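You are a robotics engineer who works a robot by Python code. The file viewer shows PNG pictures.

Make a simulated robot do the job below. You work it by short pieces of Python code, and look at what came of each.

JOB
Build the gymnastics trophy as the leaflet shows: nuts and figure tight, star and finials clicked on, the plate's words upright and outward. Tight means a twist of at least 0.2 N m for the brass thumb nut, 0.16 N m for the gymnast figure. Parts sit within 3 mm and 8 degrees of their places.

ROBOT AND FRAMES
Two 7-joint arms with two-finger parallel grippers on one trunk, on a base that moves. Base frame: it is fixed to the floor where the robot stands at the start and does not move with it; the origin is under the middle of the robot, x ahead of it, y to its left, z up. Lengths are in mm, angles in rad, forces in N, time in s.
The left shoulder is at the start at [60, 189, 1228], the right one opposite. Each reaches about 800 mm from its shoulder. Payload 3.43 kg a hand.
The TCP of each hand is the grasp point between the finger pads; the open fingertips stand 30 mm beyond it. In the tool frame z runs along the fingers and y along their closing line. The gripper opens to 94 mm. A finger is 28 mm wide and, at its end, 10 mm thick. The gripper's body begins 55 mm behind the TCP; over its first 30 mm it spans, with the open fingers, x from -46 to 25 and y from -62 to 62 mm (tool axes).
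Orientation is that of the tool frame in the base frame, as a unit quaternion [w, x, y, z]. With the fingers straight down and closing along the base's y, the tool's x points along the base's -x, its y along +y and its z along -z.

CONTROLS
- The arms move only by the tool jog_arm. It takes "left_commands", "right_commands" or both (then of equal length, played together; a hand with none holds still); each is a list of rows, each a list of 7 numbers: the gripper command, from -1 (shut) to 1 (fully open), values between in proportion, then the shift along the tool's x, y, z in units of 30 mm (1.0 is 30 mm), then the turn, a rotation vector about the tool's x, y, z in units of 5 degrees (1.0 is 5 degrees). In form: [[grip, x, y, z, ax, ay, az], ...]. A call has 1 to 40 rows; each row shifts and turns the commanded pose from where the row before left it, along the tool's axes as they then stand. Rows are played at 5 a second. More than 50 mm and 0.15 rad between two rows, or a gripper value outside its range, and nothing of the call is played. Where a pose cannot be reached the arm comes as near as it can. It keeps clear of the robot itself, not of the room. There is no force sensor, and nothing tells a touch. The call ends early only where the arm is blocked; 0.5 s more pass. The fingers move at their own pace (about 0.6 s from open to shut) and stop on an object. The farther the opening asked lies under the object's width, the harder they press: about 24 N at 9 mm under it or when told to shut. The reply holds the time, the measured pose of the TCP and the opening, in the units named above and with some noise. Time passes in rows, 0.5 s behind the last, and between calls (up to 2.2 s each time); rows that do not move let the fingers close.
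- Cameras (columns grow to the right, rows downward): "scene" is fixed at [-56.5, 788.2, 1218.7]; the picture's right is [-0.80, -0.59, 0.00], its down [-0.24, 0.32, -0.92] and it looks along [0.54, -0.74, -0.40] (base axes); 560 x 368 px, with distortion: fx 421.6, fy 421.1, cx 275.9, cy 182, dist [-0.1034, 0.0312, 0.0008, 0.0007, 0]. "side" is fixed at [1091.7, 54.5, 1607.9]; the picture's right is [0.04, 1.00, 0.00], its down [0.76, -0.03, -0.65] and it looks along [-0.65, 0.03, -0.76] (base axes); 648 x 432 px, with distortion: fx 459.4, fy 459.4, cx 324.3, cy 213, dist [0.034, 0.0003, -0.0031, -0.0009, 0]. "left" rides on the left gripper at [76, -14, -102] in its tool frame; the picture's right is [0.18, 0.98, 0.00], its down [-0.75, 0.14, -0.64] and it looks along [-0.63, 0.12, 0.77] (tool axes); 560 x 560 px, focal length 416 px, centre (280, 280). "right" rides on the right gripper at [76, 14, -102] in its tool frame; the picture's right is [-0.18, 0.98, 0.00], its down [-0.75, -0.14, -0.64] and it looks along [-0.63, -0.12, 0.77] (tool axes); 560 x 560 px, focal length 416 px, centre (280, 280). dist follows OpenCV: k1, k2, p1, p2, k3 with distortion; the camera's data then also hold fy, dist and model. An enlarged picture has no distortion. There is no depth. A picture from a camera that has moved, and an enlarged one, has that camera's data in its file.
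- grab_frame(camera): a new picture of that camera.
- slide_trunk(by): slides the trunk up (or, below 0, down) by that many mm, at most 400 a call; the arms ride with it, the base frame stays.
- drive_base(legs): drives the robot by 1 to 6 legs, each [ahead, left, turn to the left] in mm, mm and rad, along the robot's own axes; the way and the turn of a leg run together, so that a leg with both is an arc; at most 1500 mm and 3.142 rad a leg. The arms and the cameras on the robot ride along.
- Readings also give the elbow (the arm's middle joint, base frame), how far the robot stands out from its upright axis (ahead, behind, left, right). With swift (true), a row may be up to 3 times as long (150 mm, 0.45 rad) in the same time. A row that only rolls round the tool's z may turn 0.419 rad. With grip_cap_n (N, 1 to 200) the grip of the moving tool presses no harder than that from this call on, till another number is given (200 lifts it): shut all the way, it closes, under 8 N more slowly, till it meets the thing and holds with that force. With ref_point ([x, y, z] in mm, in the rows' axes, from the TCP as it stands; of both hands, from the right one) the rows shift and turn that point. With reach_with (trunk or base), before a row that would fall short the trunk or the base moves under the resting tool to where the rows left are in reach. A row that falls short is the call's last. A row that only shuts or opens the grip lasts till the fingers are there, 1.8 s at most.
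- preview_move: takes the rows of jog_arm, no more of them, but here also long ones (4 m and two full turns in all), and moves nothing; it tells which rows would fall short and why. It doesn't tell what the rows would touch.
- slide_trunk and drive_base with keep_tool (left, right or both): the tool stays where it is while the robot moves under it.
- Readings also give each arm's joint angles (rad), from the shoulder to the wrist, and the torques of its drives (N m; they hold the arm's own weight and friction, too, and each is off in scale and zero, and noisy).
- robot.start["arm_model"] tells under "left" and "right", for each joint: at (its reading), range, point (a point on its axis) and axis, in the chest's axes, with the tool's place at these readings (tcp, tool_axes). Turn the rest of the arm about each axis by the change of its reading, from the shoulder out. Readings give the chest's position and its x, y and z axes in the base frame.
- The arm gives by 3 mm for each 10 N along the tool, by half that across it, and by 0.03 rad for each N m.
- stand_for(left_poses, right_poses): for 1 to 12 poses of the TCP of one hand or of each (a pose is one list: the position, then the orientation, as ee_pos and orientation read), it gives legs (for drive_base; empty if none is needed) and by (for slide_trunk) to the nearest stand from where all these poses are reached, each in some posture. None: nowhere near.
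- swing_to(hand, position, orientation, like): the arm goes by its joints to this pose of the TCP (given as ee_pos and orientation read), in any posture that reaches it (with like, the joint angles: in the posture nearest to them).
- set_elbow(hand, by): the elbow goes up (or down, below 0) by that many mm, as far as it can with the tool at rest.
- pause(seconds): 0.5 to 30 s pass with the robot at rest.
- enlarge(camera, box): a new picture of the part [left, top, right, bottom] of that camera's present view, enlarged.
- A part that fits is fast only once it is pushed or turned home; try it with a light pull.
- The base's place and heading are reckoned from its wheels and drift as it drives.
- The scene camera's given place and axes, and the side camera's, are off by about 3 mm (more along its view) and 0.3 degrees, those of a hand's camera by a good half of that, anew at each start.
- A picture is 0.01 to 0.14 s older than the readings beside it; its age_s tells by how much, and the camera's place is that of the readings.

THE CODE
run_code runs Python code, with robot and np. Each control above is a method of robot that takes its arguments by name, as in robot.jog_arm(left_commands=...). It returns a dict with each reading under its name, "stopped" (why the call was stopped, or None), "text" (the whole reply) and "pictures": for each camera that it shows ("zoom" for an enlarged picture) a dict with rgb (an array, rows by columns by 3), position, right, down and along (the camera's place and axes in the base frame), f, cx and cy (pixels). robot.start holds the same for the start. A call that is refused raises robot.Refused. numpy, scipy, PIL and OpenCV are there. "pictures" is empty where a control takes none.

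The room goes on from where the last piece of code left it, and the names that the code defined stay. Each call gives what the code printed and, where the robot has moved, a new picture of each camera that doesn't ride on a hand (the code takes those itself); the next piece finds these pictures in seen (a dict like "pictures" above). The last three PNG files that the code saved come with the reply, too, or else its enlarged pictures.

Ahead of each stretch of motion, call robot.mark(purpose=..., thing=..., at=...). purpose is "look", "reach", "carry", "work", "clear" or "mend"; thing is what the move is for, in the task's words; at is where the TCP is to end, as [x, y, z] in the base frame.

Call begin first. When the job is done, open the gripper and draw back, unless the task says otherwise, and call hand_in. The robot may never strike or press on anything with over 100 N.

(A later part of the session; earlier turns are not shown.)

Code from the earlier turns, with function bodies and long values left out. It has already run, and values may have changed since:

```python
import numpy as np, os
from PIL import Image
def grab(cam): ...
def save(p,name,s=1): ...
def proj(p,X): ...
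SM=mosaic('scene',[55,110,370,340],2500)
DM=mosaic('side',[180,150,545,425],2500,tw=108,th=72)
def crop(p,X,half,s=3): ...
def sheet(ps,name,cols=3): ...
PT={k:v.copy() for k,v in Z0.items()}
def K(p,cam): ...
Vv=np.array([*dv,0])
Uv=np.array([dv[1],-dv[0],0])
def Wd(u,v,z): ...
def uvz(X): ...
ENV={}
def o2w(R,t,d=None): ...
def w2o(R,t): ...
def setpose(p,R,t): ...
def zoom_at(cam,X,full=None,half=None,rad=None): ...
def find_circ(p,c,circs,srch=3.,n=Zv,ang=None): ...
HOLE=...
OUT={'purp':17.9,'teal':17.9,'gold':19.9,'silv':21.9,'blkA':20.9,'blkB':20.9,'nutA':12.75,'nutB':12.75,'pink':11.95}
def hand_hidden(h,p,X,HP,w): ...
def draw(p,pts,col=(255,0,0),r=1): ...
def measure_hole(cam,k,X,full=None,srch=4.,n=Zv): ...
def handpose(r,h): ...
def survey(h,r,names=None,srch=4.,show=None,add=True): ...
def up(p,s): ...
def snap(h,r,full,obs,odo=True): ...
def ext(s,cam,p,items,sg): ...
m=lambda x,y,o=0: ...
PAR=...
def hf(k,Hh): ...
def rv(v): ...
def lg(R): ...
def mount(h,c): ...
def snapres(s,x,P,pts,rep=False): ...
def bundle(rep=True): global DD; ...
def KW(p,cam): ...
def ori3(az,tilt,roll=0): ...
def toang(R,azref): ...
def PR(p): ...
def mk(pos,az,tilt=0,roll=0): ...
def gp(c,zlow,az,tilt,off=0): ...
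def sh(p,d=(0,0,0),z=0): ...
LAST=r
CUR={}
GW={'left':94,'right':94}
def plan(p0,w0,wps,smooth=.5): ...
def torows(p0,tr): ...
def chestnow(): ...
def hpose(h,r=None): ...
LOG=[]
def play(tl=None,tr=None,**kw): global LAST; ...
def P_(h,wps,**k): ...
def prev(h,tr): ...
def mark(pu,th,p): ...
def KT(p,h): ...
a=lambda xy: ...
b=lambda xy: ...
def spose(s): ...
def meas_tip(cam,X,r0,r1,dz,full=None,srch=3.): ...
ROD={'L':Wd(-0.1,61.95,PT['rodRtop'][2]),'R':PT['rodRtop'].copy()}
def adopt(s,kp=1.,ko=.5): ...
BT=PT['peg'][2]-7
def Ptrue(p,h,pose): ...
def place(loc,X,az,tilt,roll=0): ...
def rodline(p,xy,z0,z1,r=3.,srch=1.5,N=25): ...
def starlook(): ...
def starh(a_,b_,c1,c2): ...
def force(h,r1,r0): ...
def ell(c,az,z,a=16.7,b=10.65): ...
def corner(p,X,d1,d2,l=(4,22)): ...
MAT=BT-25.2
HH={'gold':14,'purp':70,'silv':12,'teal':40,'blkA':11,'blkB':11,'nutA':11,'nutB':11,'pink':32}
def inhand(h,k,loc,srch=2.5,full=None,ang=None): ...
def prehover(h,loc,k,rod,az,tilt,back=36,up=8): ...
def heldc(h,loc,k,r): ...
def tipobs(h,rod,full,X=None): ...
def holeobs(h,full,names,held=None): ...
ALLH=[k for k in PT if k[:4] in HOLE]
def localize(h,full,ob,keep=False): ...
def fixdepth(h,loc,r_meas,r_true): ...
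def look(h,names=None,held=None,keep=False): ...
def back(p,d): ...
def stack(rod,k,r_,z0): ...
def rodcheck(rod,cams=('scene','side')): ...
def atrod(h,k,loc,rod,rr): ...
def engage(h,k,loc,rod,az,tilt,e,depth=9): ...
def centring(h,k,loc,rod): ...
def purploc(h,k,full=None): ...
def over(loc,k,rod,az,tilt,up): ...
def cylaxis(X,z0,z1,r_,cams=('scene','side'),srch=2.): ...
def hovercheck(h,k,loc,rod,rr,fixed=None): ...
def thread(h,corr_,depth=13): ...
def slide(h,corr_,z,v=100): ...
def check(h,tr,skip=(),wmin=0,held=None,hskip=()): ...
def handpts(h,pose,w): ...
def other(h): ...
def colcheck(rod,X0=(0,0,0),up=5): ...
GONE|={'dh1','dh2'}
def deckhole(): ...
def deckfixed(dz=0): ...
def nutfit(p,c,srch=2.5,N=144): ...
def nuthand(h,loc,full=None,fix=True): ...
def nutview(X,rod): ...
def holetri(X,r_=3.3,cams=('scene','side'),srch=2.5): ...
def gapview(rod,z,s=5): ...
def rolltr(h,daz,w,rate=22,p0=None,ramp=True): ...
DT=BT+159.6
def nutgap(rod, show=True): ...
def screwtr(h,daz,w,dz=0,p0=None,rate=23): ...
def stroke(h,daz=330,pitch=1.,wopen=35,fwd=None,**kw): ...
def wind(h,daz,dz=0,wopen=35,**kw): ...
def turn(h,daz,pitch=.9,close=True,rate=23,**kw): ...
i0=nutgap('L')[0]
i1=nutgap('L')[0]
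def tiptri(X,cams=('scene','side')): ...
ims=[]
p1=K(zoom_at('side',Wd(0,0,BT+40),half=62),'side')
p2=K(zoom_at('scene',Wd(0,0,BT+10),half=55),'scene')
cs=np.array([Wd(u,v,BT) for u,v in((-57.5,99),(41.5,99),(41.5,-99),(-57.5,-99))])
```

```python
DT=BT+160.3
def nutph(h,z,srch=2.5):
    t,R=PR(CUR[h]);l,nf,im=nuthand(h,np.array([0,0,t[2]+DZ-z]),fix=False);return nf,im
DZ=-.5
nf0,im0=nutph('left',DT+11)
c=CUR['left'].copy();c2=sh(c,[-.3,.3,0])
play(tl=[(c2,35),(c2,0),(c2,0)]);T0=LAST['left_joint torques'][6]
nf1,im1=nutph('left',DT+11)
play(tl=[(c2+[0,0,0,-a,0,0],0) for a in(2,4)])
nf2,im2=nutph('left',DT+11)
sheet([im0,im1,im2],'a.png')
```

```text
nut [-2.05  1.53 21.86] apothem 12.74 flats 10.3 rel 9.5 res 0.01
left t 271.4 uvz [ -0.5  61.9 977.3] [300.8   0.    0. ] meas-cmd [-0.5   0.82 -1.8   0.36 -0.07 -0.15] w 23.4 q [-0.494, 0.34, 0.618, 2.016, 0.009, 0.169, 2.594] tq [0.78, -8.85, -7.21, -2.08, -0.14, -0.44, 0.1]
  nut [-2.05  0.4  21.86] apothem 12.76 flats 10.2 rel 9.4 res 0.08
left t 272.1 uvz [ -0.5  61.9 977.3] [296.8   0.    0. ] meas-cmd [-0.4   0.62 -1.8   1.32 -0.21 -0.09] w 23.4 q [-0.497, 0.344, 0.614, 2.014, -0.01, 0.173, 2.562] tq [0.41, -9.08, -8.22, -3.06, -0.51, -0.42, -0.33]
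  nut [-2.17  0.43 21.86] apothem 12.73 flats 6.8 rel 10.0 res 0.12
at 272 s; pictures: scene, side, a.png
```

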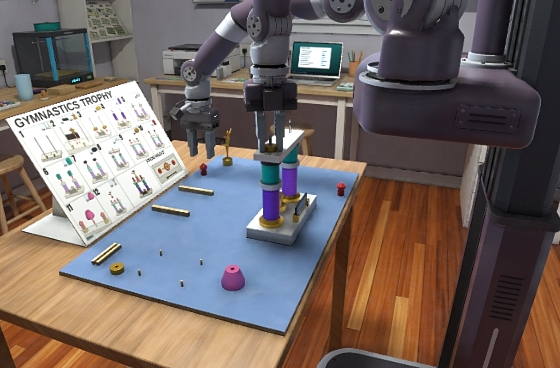

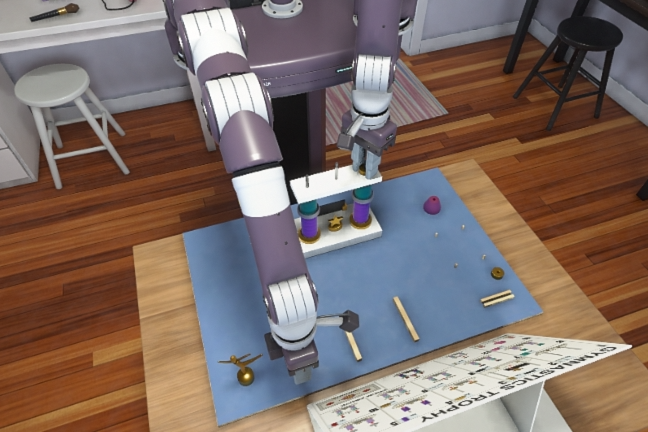

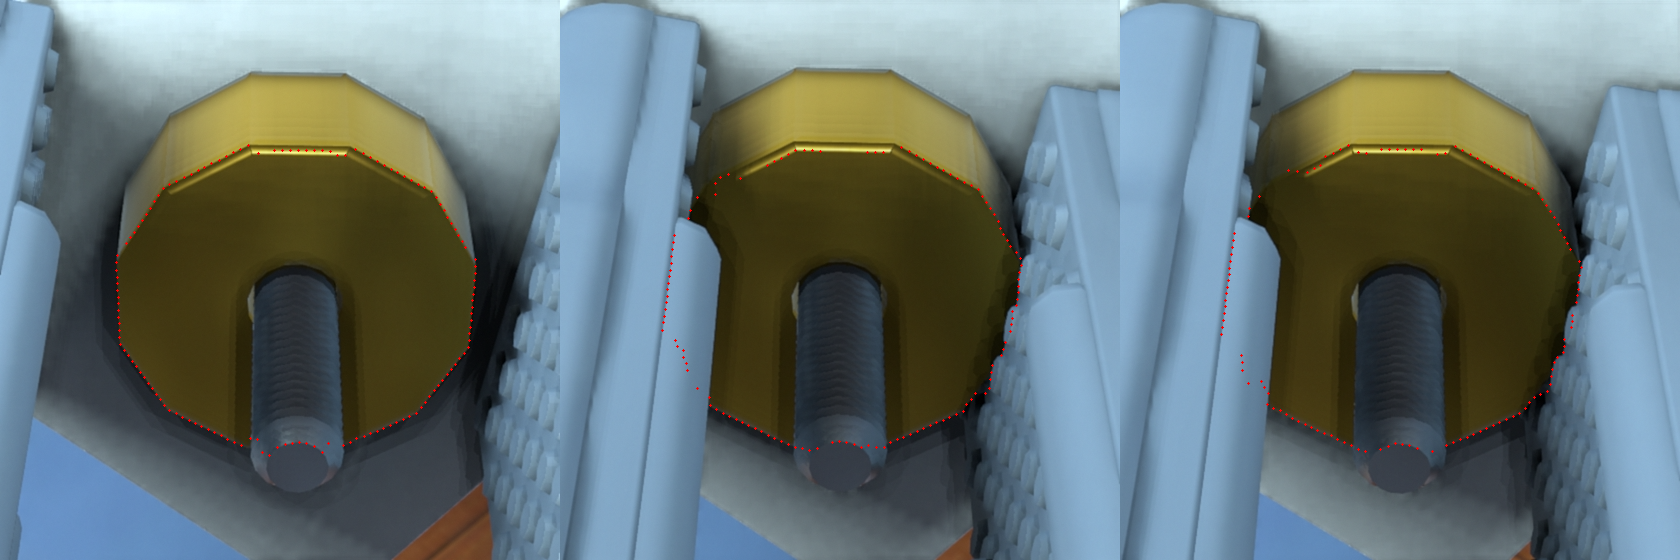

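```python
stack('L','nutA',13,DT)
gN=gp(PT['nutB'],MAT+2.6,297,0);c=CUR['left'].copy()
tl=[(c,40)]+plan(c,40,[(sh(c,z=15),80),(sh(c,5*Uv+10*Vv,48),160),(mk(Wd(110,185,1000),297),230),(sh(gN,z=70),220),(sh(gN,z=18),60)],smooth=.55)
if check('left',tl) and check('left',tl+plan(tl[-1][0],40,[(gN,100)]),skip=('nutB',)):
    mark('clear','brass thumb nut',sh(gN,z=18));play(tl=tl)
    z=zoom_at('left',PT['nutB'],rad=18);p=Ptrue(z,'left',CUR['left']);nf=nutfit(p,PT['nutB']);print(nf['c']-PT['nutB'],nf['a'],nf['ph'],nf['res'])
    dR=tiptri(ROD['R']);dL=tiptri(ROD['L']);print(dR,dL)
    ims=[]
    for X in(ROD['L'],ROD['R'],Wd(0,0,DT+44)):
        for cam in('scene','side'):
            p=crop(K(zoom_at(cam,X),cam),X,30,5);ims.append(draw(p,proj(p,ell(X,0,X[2],2,2))[::3]))
    sheet(ims,'a.png',6);sheet(nutgap('L'),'b.png')
```

```text
left 19 rows; ik err 0.0 margin 0.44 [ 0.2   1.42  0.07  1.15 -0.    0.51  1.84] {'deck': (2.7, 'tip', 0), 'nutA': (6.9, 'tip', 2), 'rodL': (10.1, 'tip', 4), 'nutB': (11.6, 'tip', 18)}
left 23 rows; ik err 0.0 margin 0.44 [ 0.2   1.48  0.07  1.09 -0.    0.51  1.84] {'deck': (2.7, 'tip', 0), 'nutA': (6.9, 'tip', 2), 'rodL': (10.1, 'tip', 4), 'pins': (12.6, 'tip', 20), 'holder': (11.1, 'tip', 21)}
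left t 277.2 uvz [219.1 294.3 809. ] [297.   0.   0.] meas-cmd [ 0.76  2.24 -3.55 -0.01  0.06  0.15] w 40.1 q [0.202, 1.307, 0.309, 0.991, 0.0, 0.529, 1.833] tq [0.4, -14.89, -8.8, -3.54, -0.01, 0.06, 0.07]
[-2.07175742  0.16876453  0.        ] 12.66917384949506 1.692741943478115 0.0796481709449317
Traceback (most recent call last):
  File "code106", line 8, in <module>
    dR=tiptri(ROD['R']);dL=tiptri(ROD['L']);print(dR,dL)
  File "code103", line 5, in tiptri
    p=K(zoom_at(cam,X),cam);n,o=rodline(p,X,X[2]-14,X[2]-4,3,1.8,10);ok=np.abs(o[:,1]-6)<.7
                                                                               ~^^^^^
IndexError: too many indices for array: array is 1-dimensional, but 2 were indexed
at 277 s; pictures: scene, side, 932_zoom.png, 934_zoom.png
```

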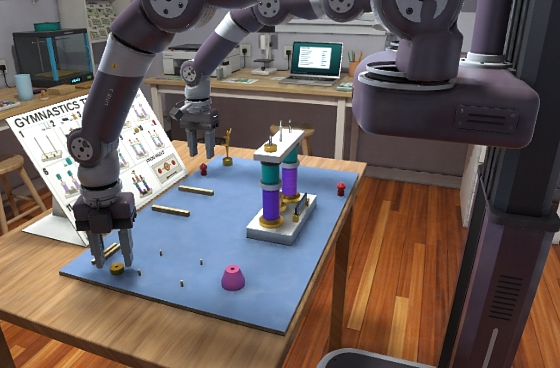

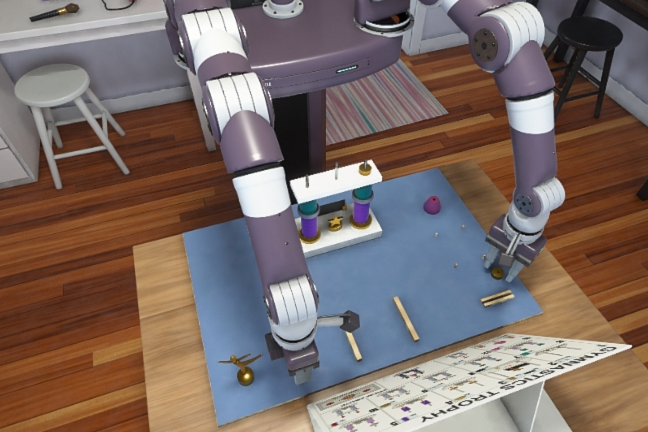

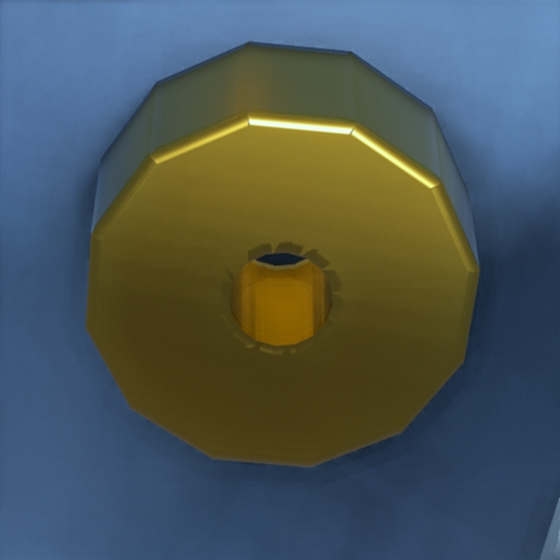

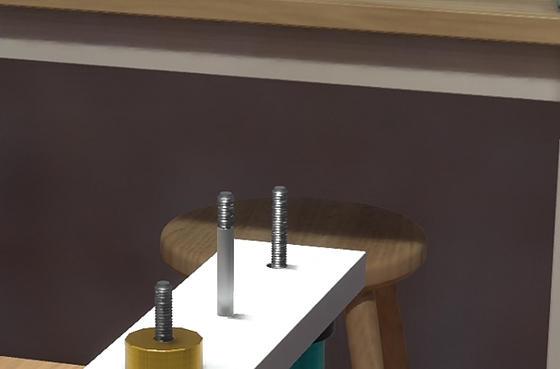

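```python
def tip2(X,srch=7):
    obs=[];ims=[]
    for cam in('scene','side'):
        p=K(zoom_at(cam,X),cam);q=crop(p,X,40,5);ims.append(draw(q,proj(q,ell(X,0,X[2],2,2))[::3]));obs.append(q)
    return obs,ims
TP=[];ims=[]
for X in(ROD['L'],ROD['R'],Wd(0,0,DT+44)):
    o_,i_=tip2(X);TP.append(o_);ims+=i_
sheet(ims[::2]+ims[1::2],'a.png',3)
eL=look('left');print(hpose('left')-CUR['left'])
t,R=PR(CUR['left']);zs=K(zoom_at('scene',t),'scene');zd=K(zoom_at('side',t+[0,0,30]),'side')
pts=np.array([t+R@hf((n,sx,sy),PAR['H']) for n in'oi' for sx in(1,-1) for sy in(1,-1)]+[t+R@[sx*13.6,sy*(GW['left']/2+.6),29.5] for sx in(1,-1) for sy in(1,-1)])
zs=K(zoom_at('scene',t+[0,0,20]),'scene')
sheet([up(draw(zs,proj(zs,pts)),1),draw(zd,proj(zd,pts))],'b.png');save(np.array(Image.open('b.png')),'b.png',1.4)
```

```text
nutB d [-1.79  0.64] r 3.41 res 0.02 sc 2.8 True
left dx [-0.0003 -0.0001  0.0016] [-0.24 -1.46  0.81] cam [ 1.06 -0.49 -0.1 ] err [0.09]
 err left [ 0.51  0.78 -2.73 -0.1   0.05  0.13]
[ 0.76217835  2.23954733 -3.54519733 -0.00915983  0.06082747  0.15017819]
at 277 s; pictures: a.png, b.png
```

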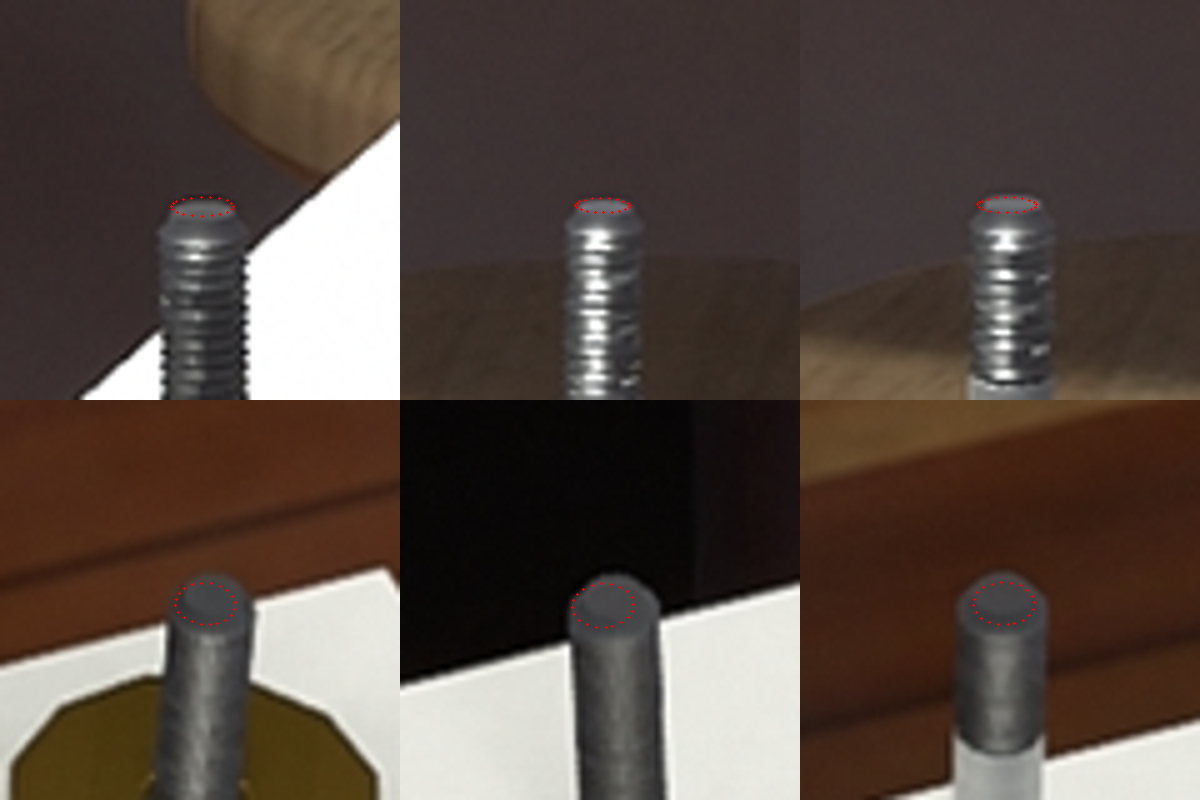

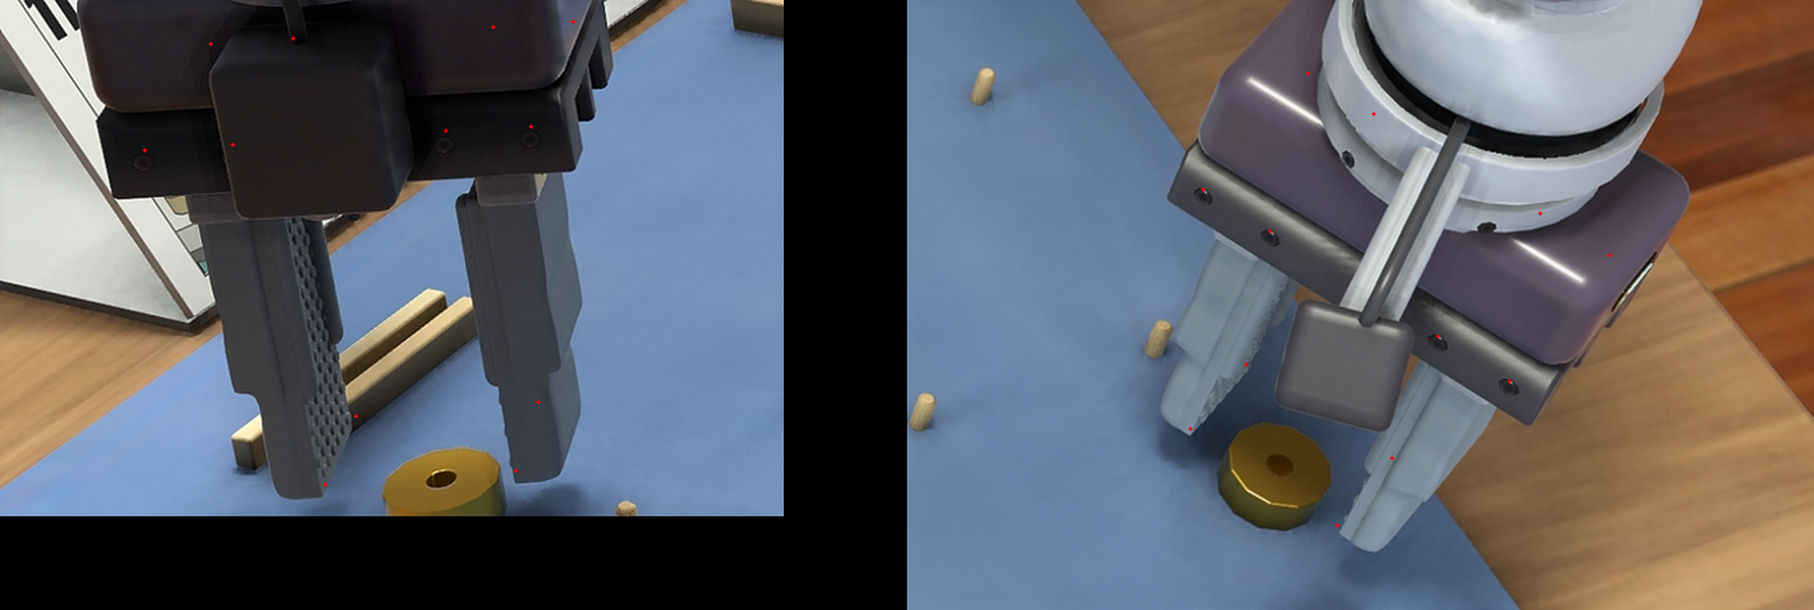

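```python
print(hpose('left')-CUR['left'], gN, uvz(CUR['left'][:3]))
full=grab('left')
save(full['rgb'],'h.png')
s=grab('scene');d=grab('side')
sheet([s,d],'a.png',2)
print(ENV.keys(),GONE,HH,HOLE,OUT,ALLH)
```

```text
[ 0.76217835  2.23954733 -3.54519733 -0.00915983  0.06082747  0.15017819] [558.92745152 447.84760494 791.04519733 297.           0.           0.        ] [219.07313829 294.291288   809.04519733]
dict_keys(['purpA', 'purpB', 'tealA', 'tealB', 'goldA', 'goldB', 'silvA', 'silvB', 'blkA', 'blkB', 'nutA', 'nutB', 'pink', 'finA', 'finB', 'rodL', 'rodR', 'base', 'slots', 'deck', 'plate', 'holder', 'pins', 'star', 'fig', 'strip0', 'strip1', 'leaf', 'hand']) {'purpA', 'tealA', 'blkB', 'goldA', 'blkA', 'nutA', 'dh2', 'tealB', 'silvB', 'silvA', 'goldB', 'purpB', 'dh1'} {'gold': 14, 'purp': 70, 'silv': 12, 'teal': 40, 'blkA': 11, 'blkB': 11, 'nutA': 11, 'nutB': 11, 'pink': 32, 'deck': 14} {'purp': 3.65, 'teal': 3.7, 'gold': 3.65, 'silv': 3.65, 'blkA': 3.7, 'blkB': 3.7, 'nutA': 3.3, 'nutB': 3.3, 'pink': 3.67, 'dh1': 3.95, 'dh2': 3.95} {'purp': 17.9, 'teal': 17.9, 'gold': 19.9, 'silv': 21.9, 'blkA': 20.9, 'blkB': 20.9, 'nutA': 12.75, 'nutB': 12.75, 'pink': 11.95} ['purpA', 'purpB', 'tealA', 'tealB', 'goldA', 'goldB', 'silvA', 'silvB', 'blkA', 'blkB', 'nutA', 'nutB', 'pink', 'dh1', 'dh2']
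at 277 s; pictures: h.png, a.png
```

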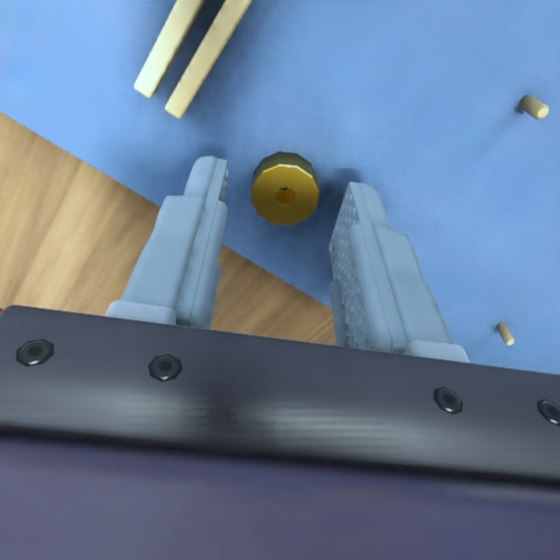

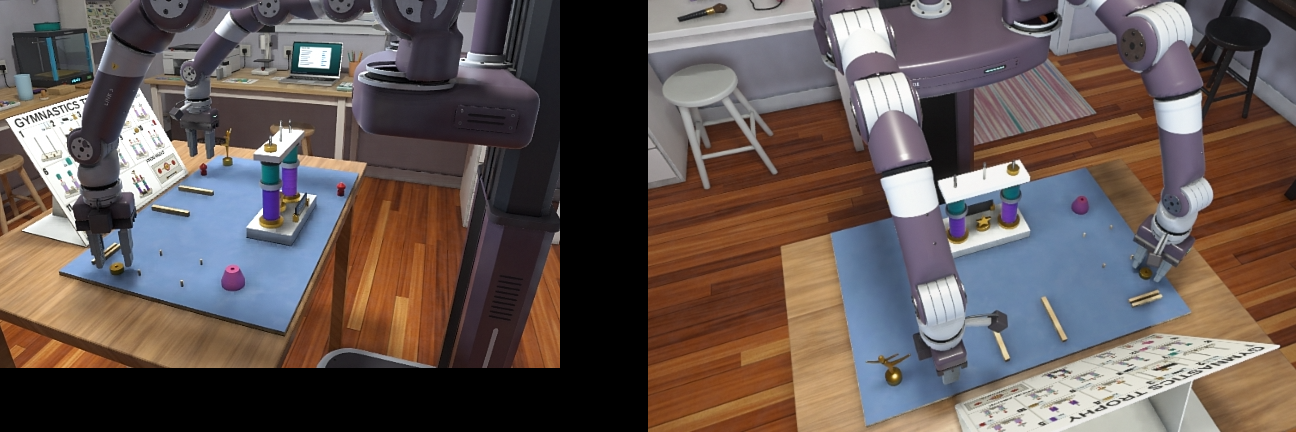

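```python
CUR['left'][:3]+=[0.9,0.9,-2.8]
e=look('left',['nutB','pink'])
full=grab('left');X=PT['nutB'];z=zoom_at('left',X,full,half=58);p=Ptrue(z,'left',CUR['left']);nf=nutfit(p,X);print(nf['c']-X,nf['a'],nf['ph'],nf['res'])
print(CUR['left'][:3]-gN[:3])
for k in ['rodL','rodR','deck','base','nutA','fig','pink']:
    P=np.array([uvz(x) for x in ENV[k]]);print(k,P.min(0).round(1),P.max(0).round(1))
```

```text
nutB d [0.28 0.05] r 3.35 res 0.02 sc 2.8 True
left dx [-0.0004 -0.0001  0.0016] [-0.35 -1.31  0.41] cam [ 0.96 -0.33 -0.5 ] err [0.08]
 err left [-0.49  0.03 -0.34 -0.1   0.05  0.13]
[0.2392433  0.09605911 0.        ] 12.538045569372267 1.8223937010594822 0.023199546280855188
[ 0.9  0.9 15.2]
rodL [ -2.9  59.1 783.6] [  2.9  64.9 974.6]
rodR [ -2.9 -64.9 783.6] [  2.9 -59.1 974.6]
deck [-27.  -90.  930.6] [ 27.   90.  988.6]
base [-57.5 -99.  757.6] [ 41.5  99.  783.6]
nutA [-13.1  49.  943.9] [ 12.9  74.9 954.9]
fig [ 247.  -308.   757.6] [ 279.  -232.   863.6]
pink [-21.3 230.4 757.6] [ 22.7 274.3 790.6]
at 277 s; pictures: 960_zoom.png, 962_zoom.png
```

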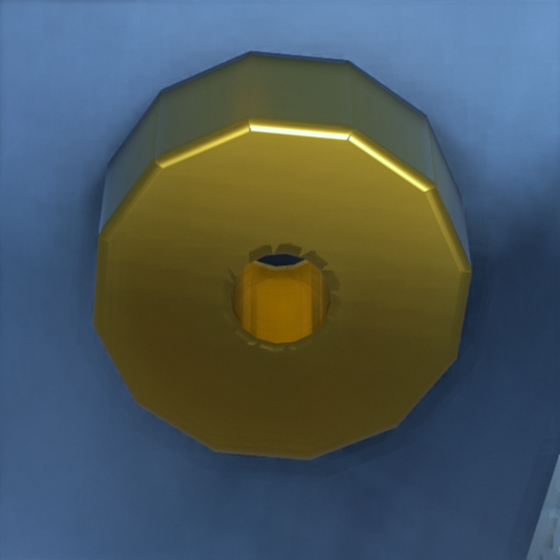

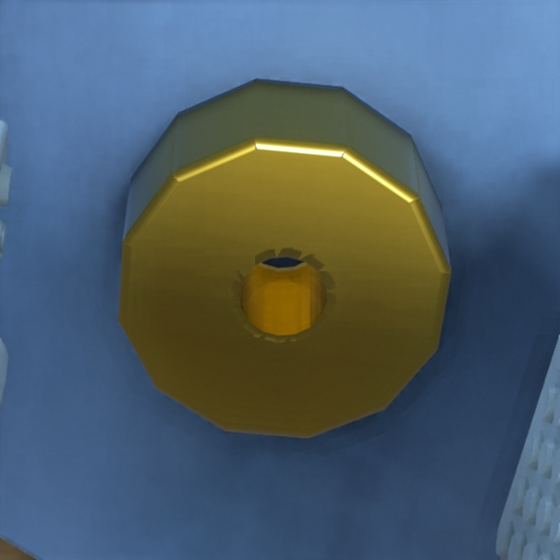

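```python
ROD['L']=ROD['L']+[-.4,.3,0];ROD['R']=ROD['R']+[-.5,.65,0]
CUR['left'][:3]+=[-.3,0,-.2]
other('left')
t=P_('left',[(gN,28)],smooth=.35)
ok=check('left',t,skip=('nutB',))
if ok:
    mark('reach','brass thumb nut',gN);play(tl=t+[(gN,0)])
    locN=np.array([0,0,gN[2]-PT['nutB'][2]]);print(locN)
    l,nf,im=nuthand('left',locN,fix=False);sheet([im],'a.png')
```

```text
left 5 rows; ik err 0.0 margin 0.44 [ 0.2   1.45  0.1   1.1  -0.    0.5   1.84] {'holder': (10.7, 'tip', 2)}
left t 279.0 uvz [219.1 294.3 791. ] [297.   0.   0.] meas-cmd [-1.15 -0.35  0.15 -0.01  0.    0.  ] w 24.8 q [0.202, 1.354, 0.302, 0.956, 0.0, 0.525, 1.834] tq [0.54, -15.33, -8.35, -3.06, 0.05, 0.0, 0.04]
[ 0.          0.         21.64816743]
  nut [ 0.47  0.04 21.65] apothem 12.31 flats 2.0 rel 5.0 res 0.05
at 279 s; pictures: scene, side, a.png
```

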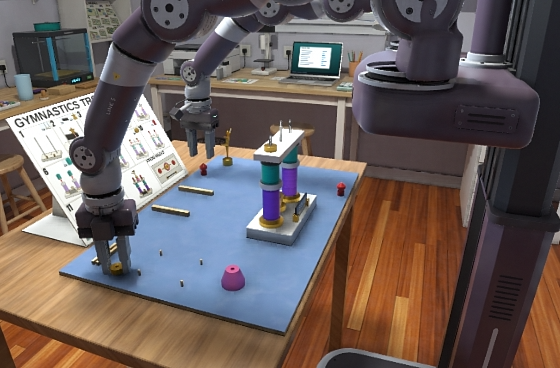

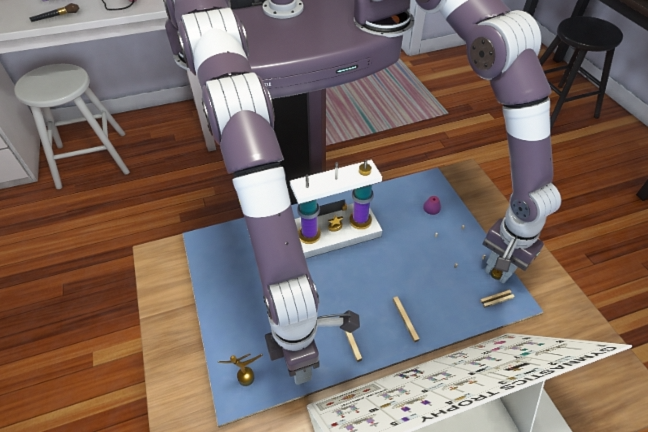

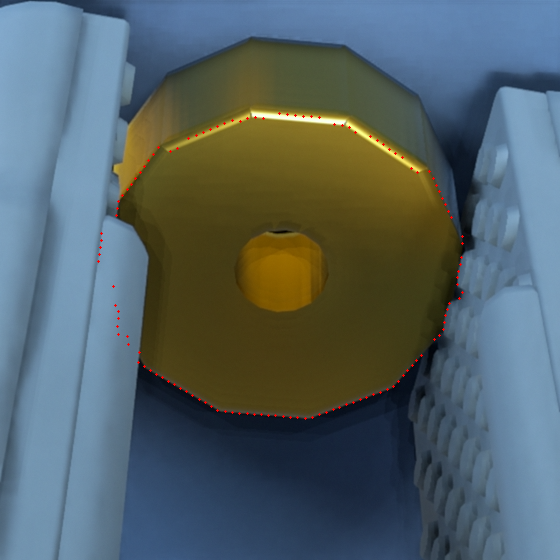

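```python
locN=np.array([.3,0.0,21.65])
hv=over(locN,'nutB','R',297,0,5)
c=CUR['left'].copy()
w1=sh(c,z=35); w2=mk(Wd(130,140,hv[2]+25),297); w3=sh(hv,z=20)
t=P_('left',[(w1,110),(w2,220),(w3,200),(sh(hv,z=9),60),(hv,24)],smooth=.7)
other('left')
ok=check('left',t,skip=('nutB',),wmin=25,held=heldc('left',locN,'nutB',13))
print(hv,uvz(hv[:3]))
if ok:
    mark('carry','brass thumb nut',hv);play(tl=t);GONE.add('nutB')
    tt,R=PR(CUR['left']);X=tt+R@locN
    Y,er,ims=holetri(X);print('holetri',(Y-X).round(2),er,'vs rod',(Y-ROD['R']).round(2))
    l,nf,im=nuthand('left',locN,fix=False)
    sheet(ims+rodcheck('R')+[im],'a.png',5)
```

```text
left 21 rows; ik err 0.0 margin 0.16 [-0.81  0.55  0.23  1.96  0.    0.4   2.85] {'holder': (17.8, 'tip', 0), 'pins': (20.2, 'tip', 2), 'deck': (16.1, 'tip', 14), 'rodR': (12.1, 'tip', 20), 'held-rodR': (4.7, 20)}
[ 450.89419894   44.35320268 1011.93055319  297.            0.            0.        ] [  -0.53374034  -61.02791381 1011.93055319]
left t 284.2 uvz [  -0.5  -61.  1011.9] [297.   0.   0.] meas-cmd [ 1.11  0.44 -0.23 -0.01  0.    0.  ] w 24.7 q [-0.808, 0.396, 0.508, 1.785, -0.005, 0.45, 2.848] tq [0.6, -10.44, -7.97, -3.0, -0.06, 0.03, 0.09]
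holetri [-1.11  0.24  0.34] [1.16, 1.16] vs rod [-1.11  0.24 16.34]
  nut [ 0.75  0.01 21.65] apothem 12.44 flats 2.0 rel 5.0 res 0.02
at 284 s; pictures: scene, side
```

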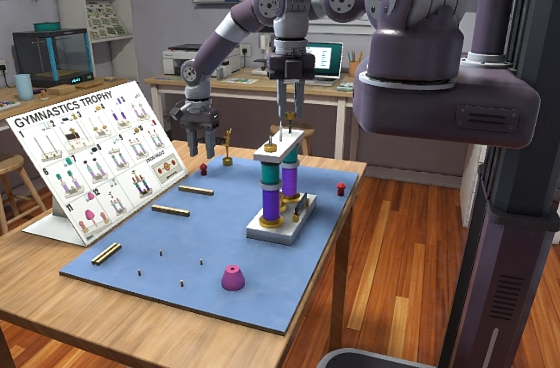

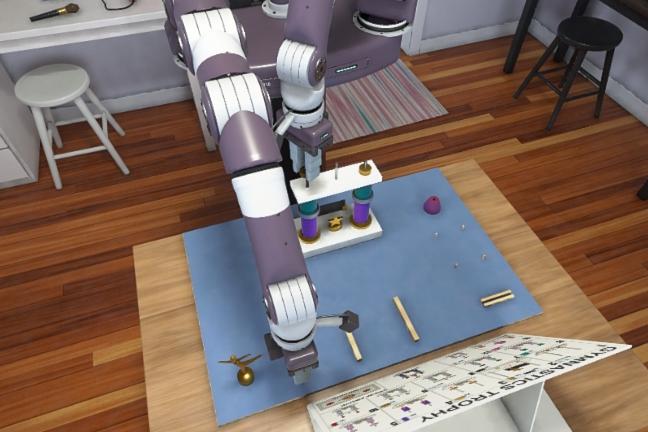

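```python
ims=[]
for cam in('scene','side'):
    p=crop(K(zoom_at(cam,X),cam),X-[0,0,8],60,4);ims.append(draw(draw(draw(p,proj(p,ell(X,0,X[2],12.8,12.8))),proj(p,ell(X,0,X[2],3.3,3.3))[::4]),proj(p,ell(ROD['R'],0,ROD['R'][2]-1.6,3,3))[::3],(0,255,0)))
full=grab('left')
sheet(ims+[full],'a.png',3)
```

```text
at 284 s; pictures: a.png
```

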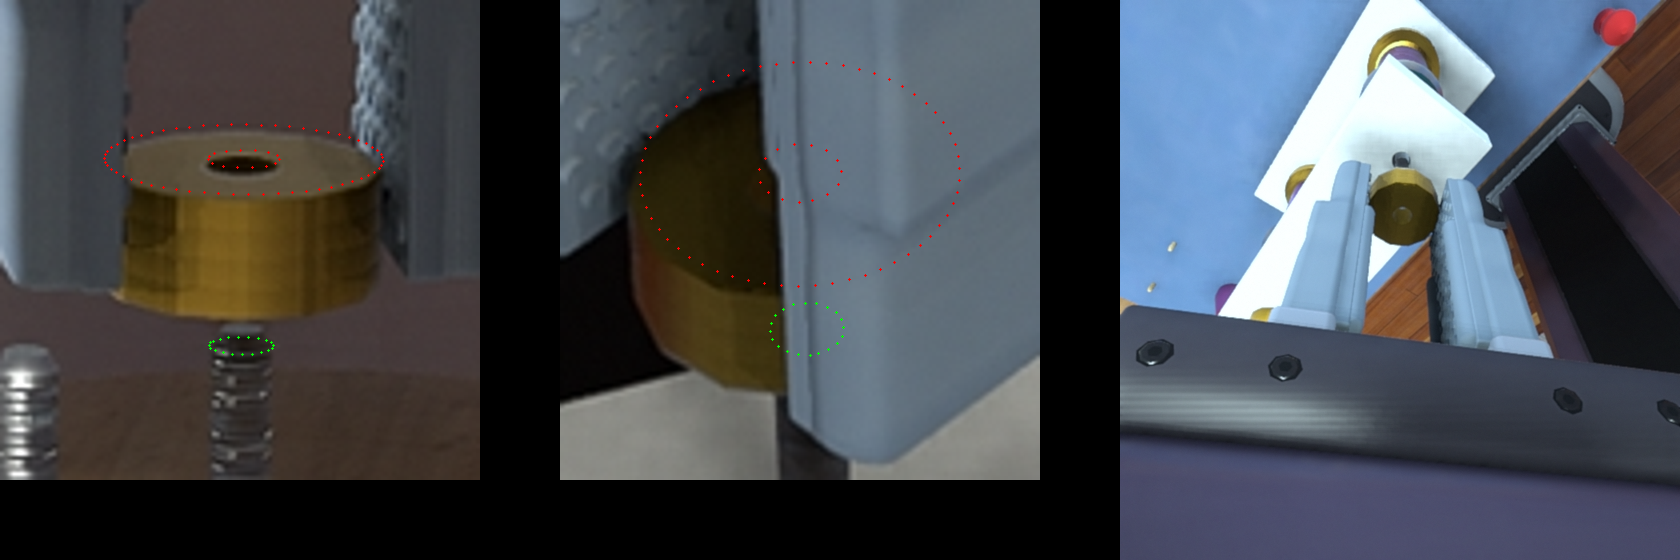

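```python
r0=LAST
mark('carry','brass thumb nut',sh(CUR['left'],z=-13))
thread('left',np.array([-.65,.9,0]),13)
print(force('left',LAST,r0))
tt,R=PR(CUR['left']);X=tt+R@locN
ims=[]
for cam in('scene','side'):
    p=crop(K(zoom_at(cam,X),cam),X-[0,0,8],60,4);ims.append(draw(draw(draw(p,proj(p,ell(X,0,X[2],12.8,12.8))),proj(p,ell(X,0,X[2],3.3,3.3))[::4]),proj(p,ell(ROD['R'],0,ROD['R'][2]-1.6,3,3))[::3],(0,255,0)))
l,nf,im=nuthand('left',locN,fix=False)
sheet(ims+[im],'a.png',3)
```

```text
left t 285.6 uvz [ -0.9 -60.  998.9] [297.   0.   0.] meas-cmd [ 0.26 -1.05  0.87 -0.01 -0.15  0.06] w 24.7 q [-0.806, 0.422, 0.524, 1.777, -0.007, 0.417, 2.848] tq [0.78, -10.64, -7.88, -2.84, -0.01, -0.06, 0.06]
[-0.1  0.1  0.3]
  nut [ 0.75  0.01 21.65] apothem 12.44 flats 2.0 rel 5.0 res 0.01
at 286 s; pictures: scene, side, a.png
```

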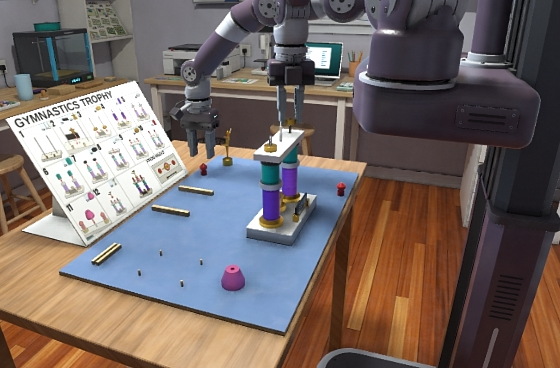

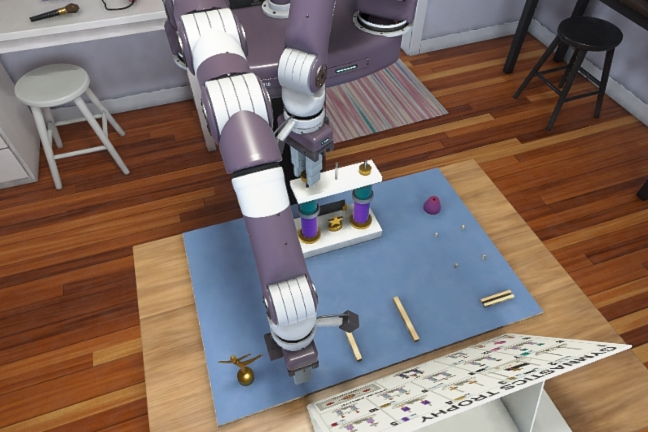

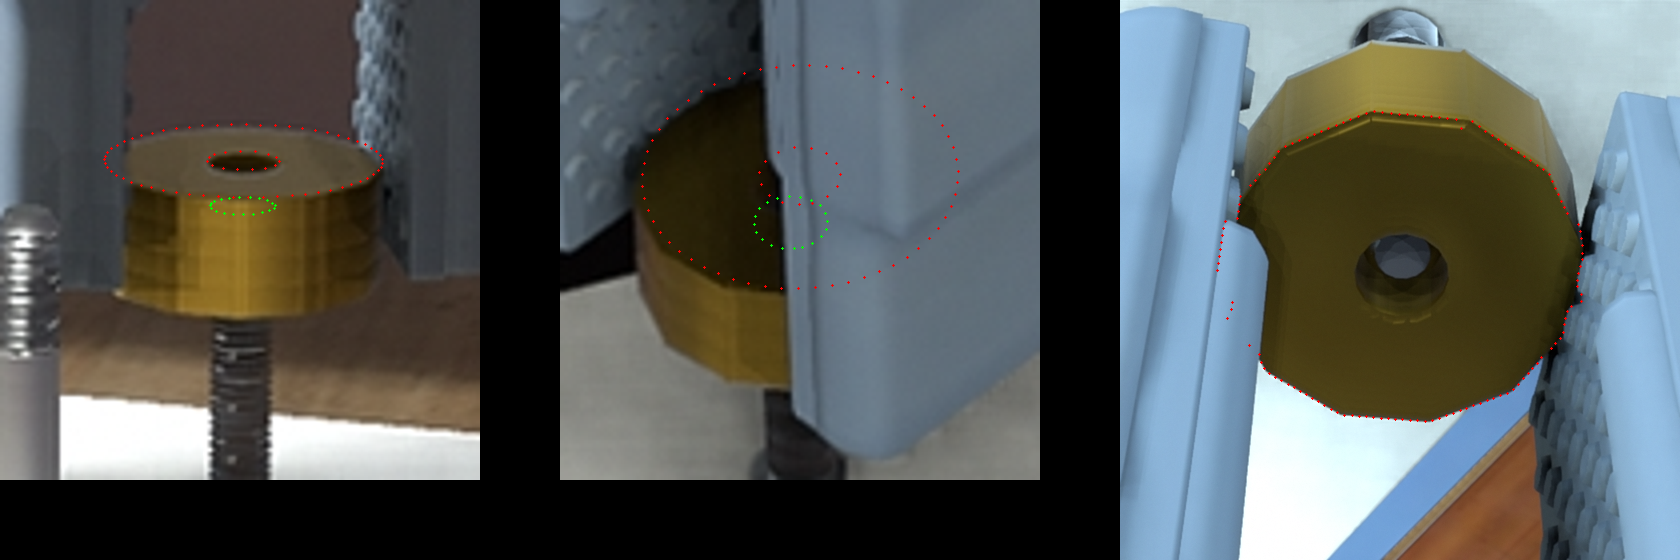

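```python
r0=LAST
zt=DT+5.8+32.6-1.7
mark('carry','brass thumb nut',mk([*CUR['left'][:2],zt],297))
play(tl=P_('left',[(mk([*CUR['left'][:2],zt+6],297),40),(mk([*CUR['left'][:2],zt],297),18)],smooth=.35))
print(force('left',LAST,r0))
l,nf,im=nuthand('left',locN,fix=False)
sheet(nutgap('R')+[im],'a.png',3)
tr_=screwtr('left',-330,0,-.9*330/360)
print(check('left',tr_,skip=('nutB','rodR'),wmin=35))
pv=robot.preview_move(left_commands=torows(CUR['left'],tr_));print(pv['text'])
```

```text
left t 286.8 uvz [ -0.9 -60.  980.6] [297.   0.   0.] meas-cmd [-0.45 -1.35  3.95 -0.01  0.    0.  ] w 24.7 q [-0.806, 0.461, 0.541, 1.758, -0.005, 0.379, 2.847] tq [1.13, -8.78, -7.12, -2.25, 0.02, 0.09, 0.01]
[ 0.2 -0.6  3.5]
  nut [ 0.89  0.   21.65] apothem 12.44 flats 2.6 rel 5.6 res 0.02
left 16 rows; ik err 0.0 margin 0.08 [-0.8   0.59  0.33  1.89  0.    0.33 -2.92] {'deck': (5.2, 'tip', 14)}
True
every row is in reach
at 287 s; pictures: scene, side, a.png
```

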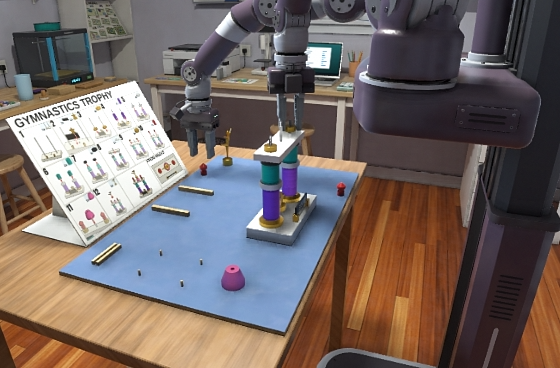

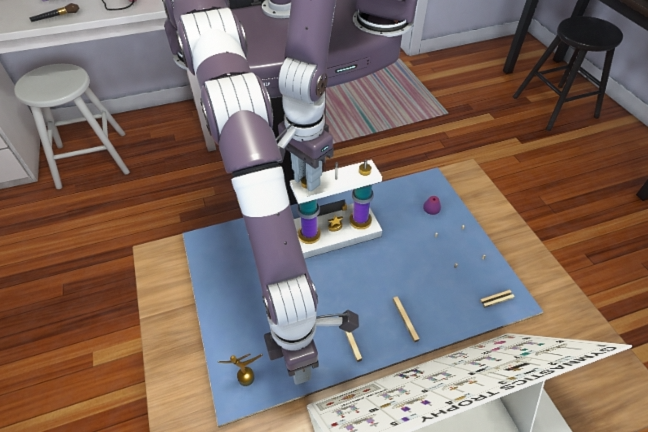

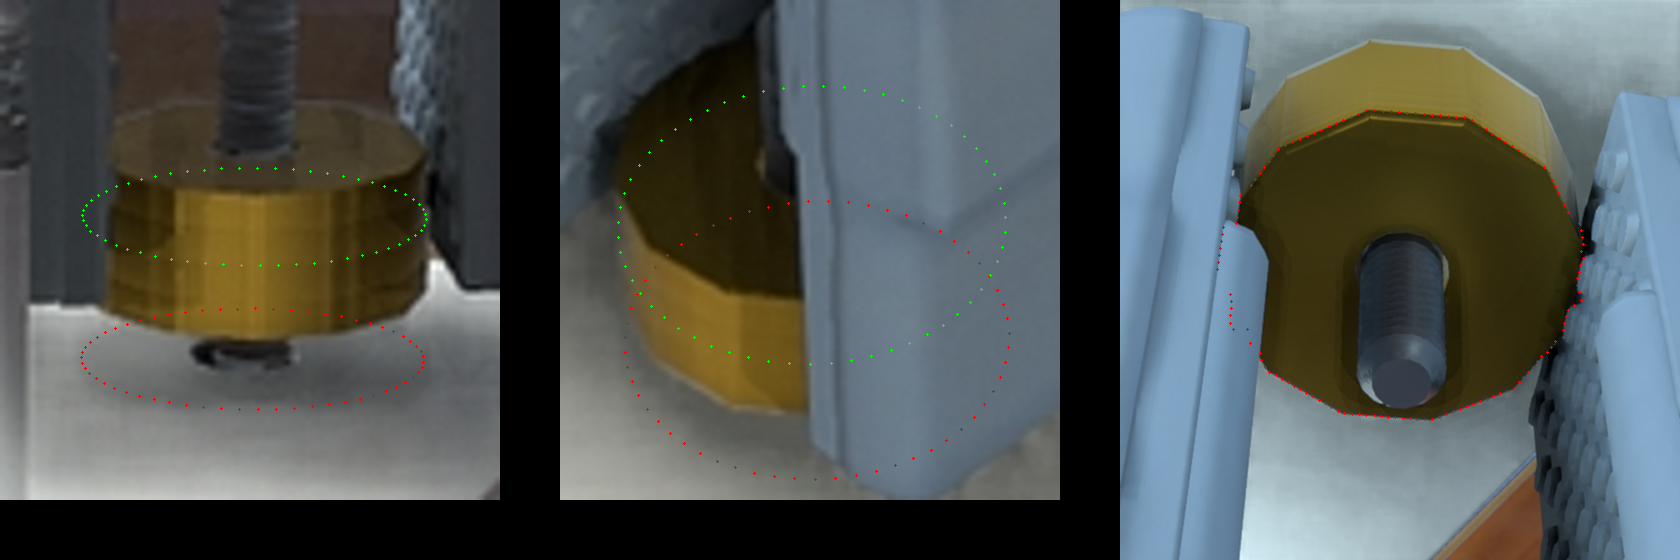

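```python
mark('work','brass thumb nut',sh(CUR['left'],z=-.8))
turn('left',330,close=False)
rA=LAST
wind('left',330,dz=2.5)
sheet(nutgap('R')+[grab('left')],'a.png',3)
```

```text
left t 290.3 uvz [ -0.9 -60.  979.8] [-33.   0.   0.] meas-cmd [-1.25 -1.74  2.08  0.49 -0.1  -0.13] w 24.8 q [-0.806, 0.496, 0.469, 1.805, 0.002, 0.368, -2.913] tq [0.35, -9.34, -6.49, -1.97, 0.1, -0.11, -0.01]
left t 294.4 uvz [ -0.9 -60.  982.3] [297.   0.   0.] meas-cmd [-0.24 -0.65  0.58  0.35  0.06  0.15] w 34.6 q [-0.81, 0.469, 0.508, 1.785, -0.014, 0.374, 2.864] tq [0.98, -10.02, -8.17, -2.9, -0.08, 0.09, 0.03]
at 294 s; pictures: scene, side, a.png
```

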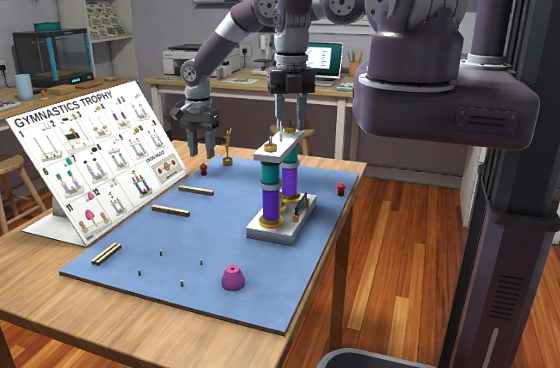

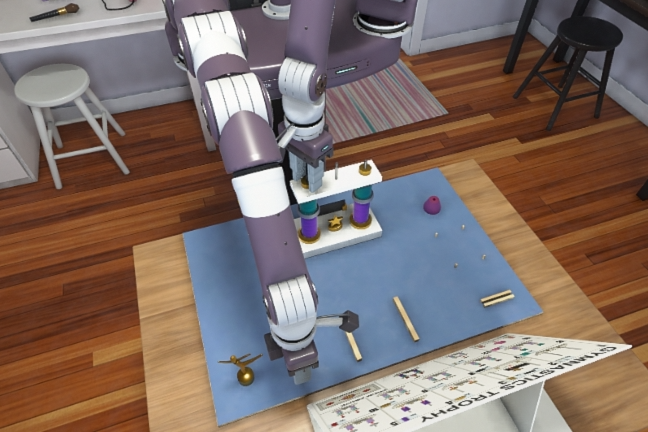

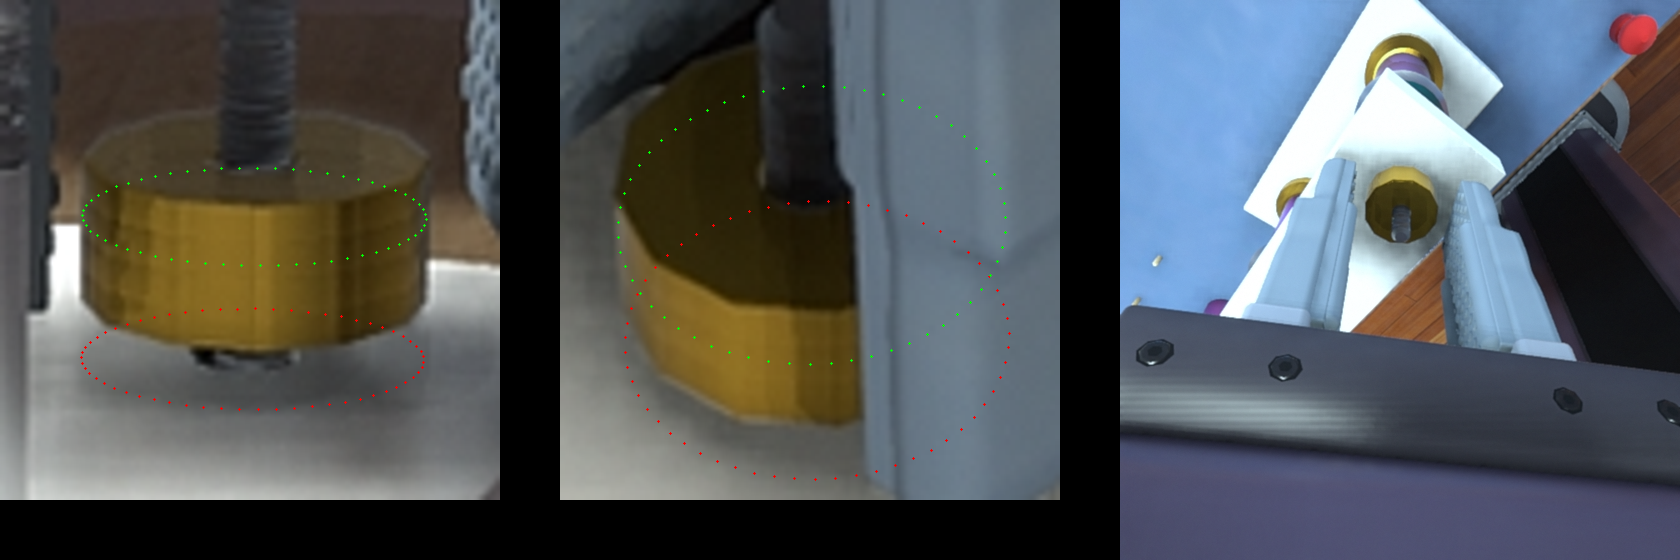

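```python
l,nf,im=nuthand('left',np.array([0,0,CUR['left'][2]-(DT+4.6+11)]),fix=False)
mark('work','brass thumb nut',sh(CUR['left'],z=-1.6))
def cycle(h,daz=330,pitch=.7,up=0,wopen=35):
    c=CUR[h].copy();a=[(c,0)]+screwtr(h,-daz,0,-pitch*daz/360);p=a[-1][0]
    a+=[(p,wopen)]+screwtr(h,daz,wopen,up,p0=p)
    return play(**{'tl' if h=='left' else 'tr':a})
cycle('left');cycle('left')
l,nf,im=nuthand('left',np.array([0,0,CUR['left'][2]-(DT+2.8+11)]),fix=False)
sheet(nutgap('R')+[grab('left')],'a.png',3)
```

```text
nut [ 1.07 -0.43 22.77] apothem 12.48 flats 4.1 rel 7.1 res 0.01
left t 302.1 uvz [ -0.9 -60.  981.7] [297.   0.   0.] meas-cmd [ 0.36  0.05  0.82  0.1  -0.11 -0.04] w 34.6 q [-0.805, 0.483, 0.492, 1.789, 0.0, 0.377, 2.843] tq [0.64, -10.2, -7.99, -2.78, -0.04, 0.06, 0.01]
left t 309.8 uvz [ -0.9 -60.  981. ] [297.   0.   0.] meas-cmd [-0.74 -0.45  2.66  0.25 -0.19  0.17] w 35.3 q [-0.808, 0.49, 0.478, 1.799, -0.005, 0.375, 2.852] tq [0.84, -10.22, -7.83, -2.89, 0.04, 0.08, 0.03]
  nut [ 1.46 -0.68 23.29] apothem 12.33 flats 6.8 rel 9.8 res 0.01
at 310 s; pictures: scene, side, a.png
```

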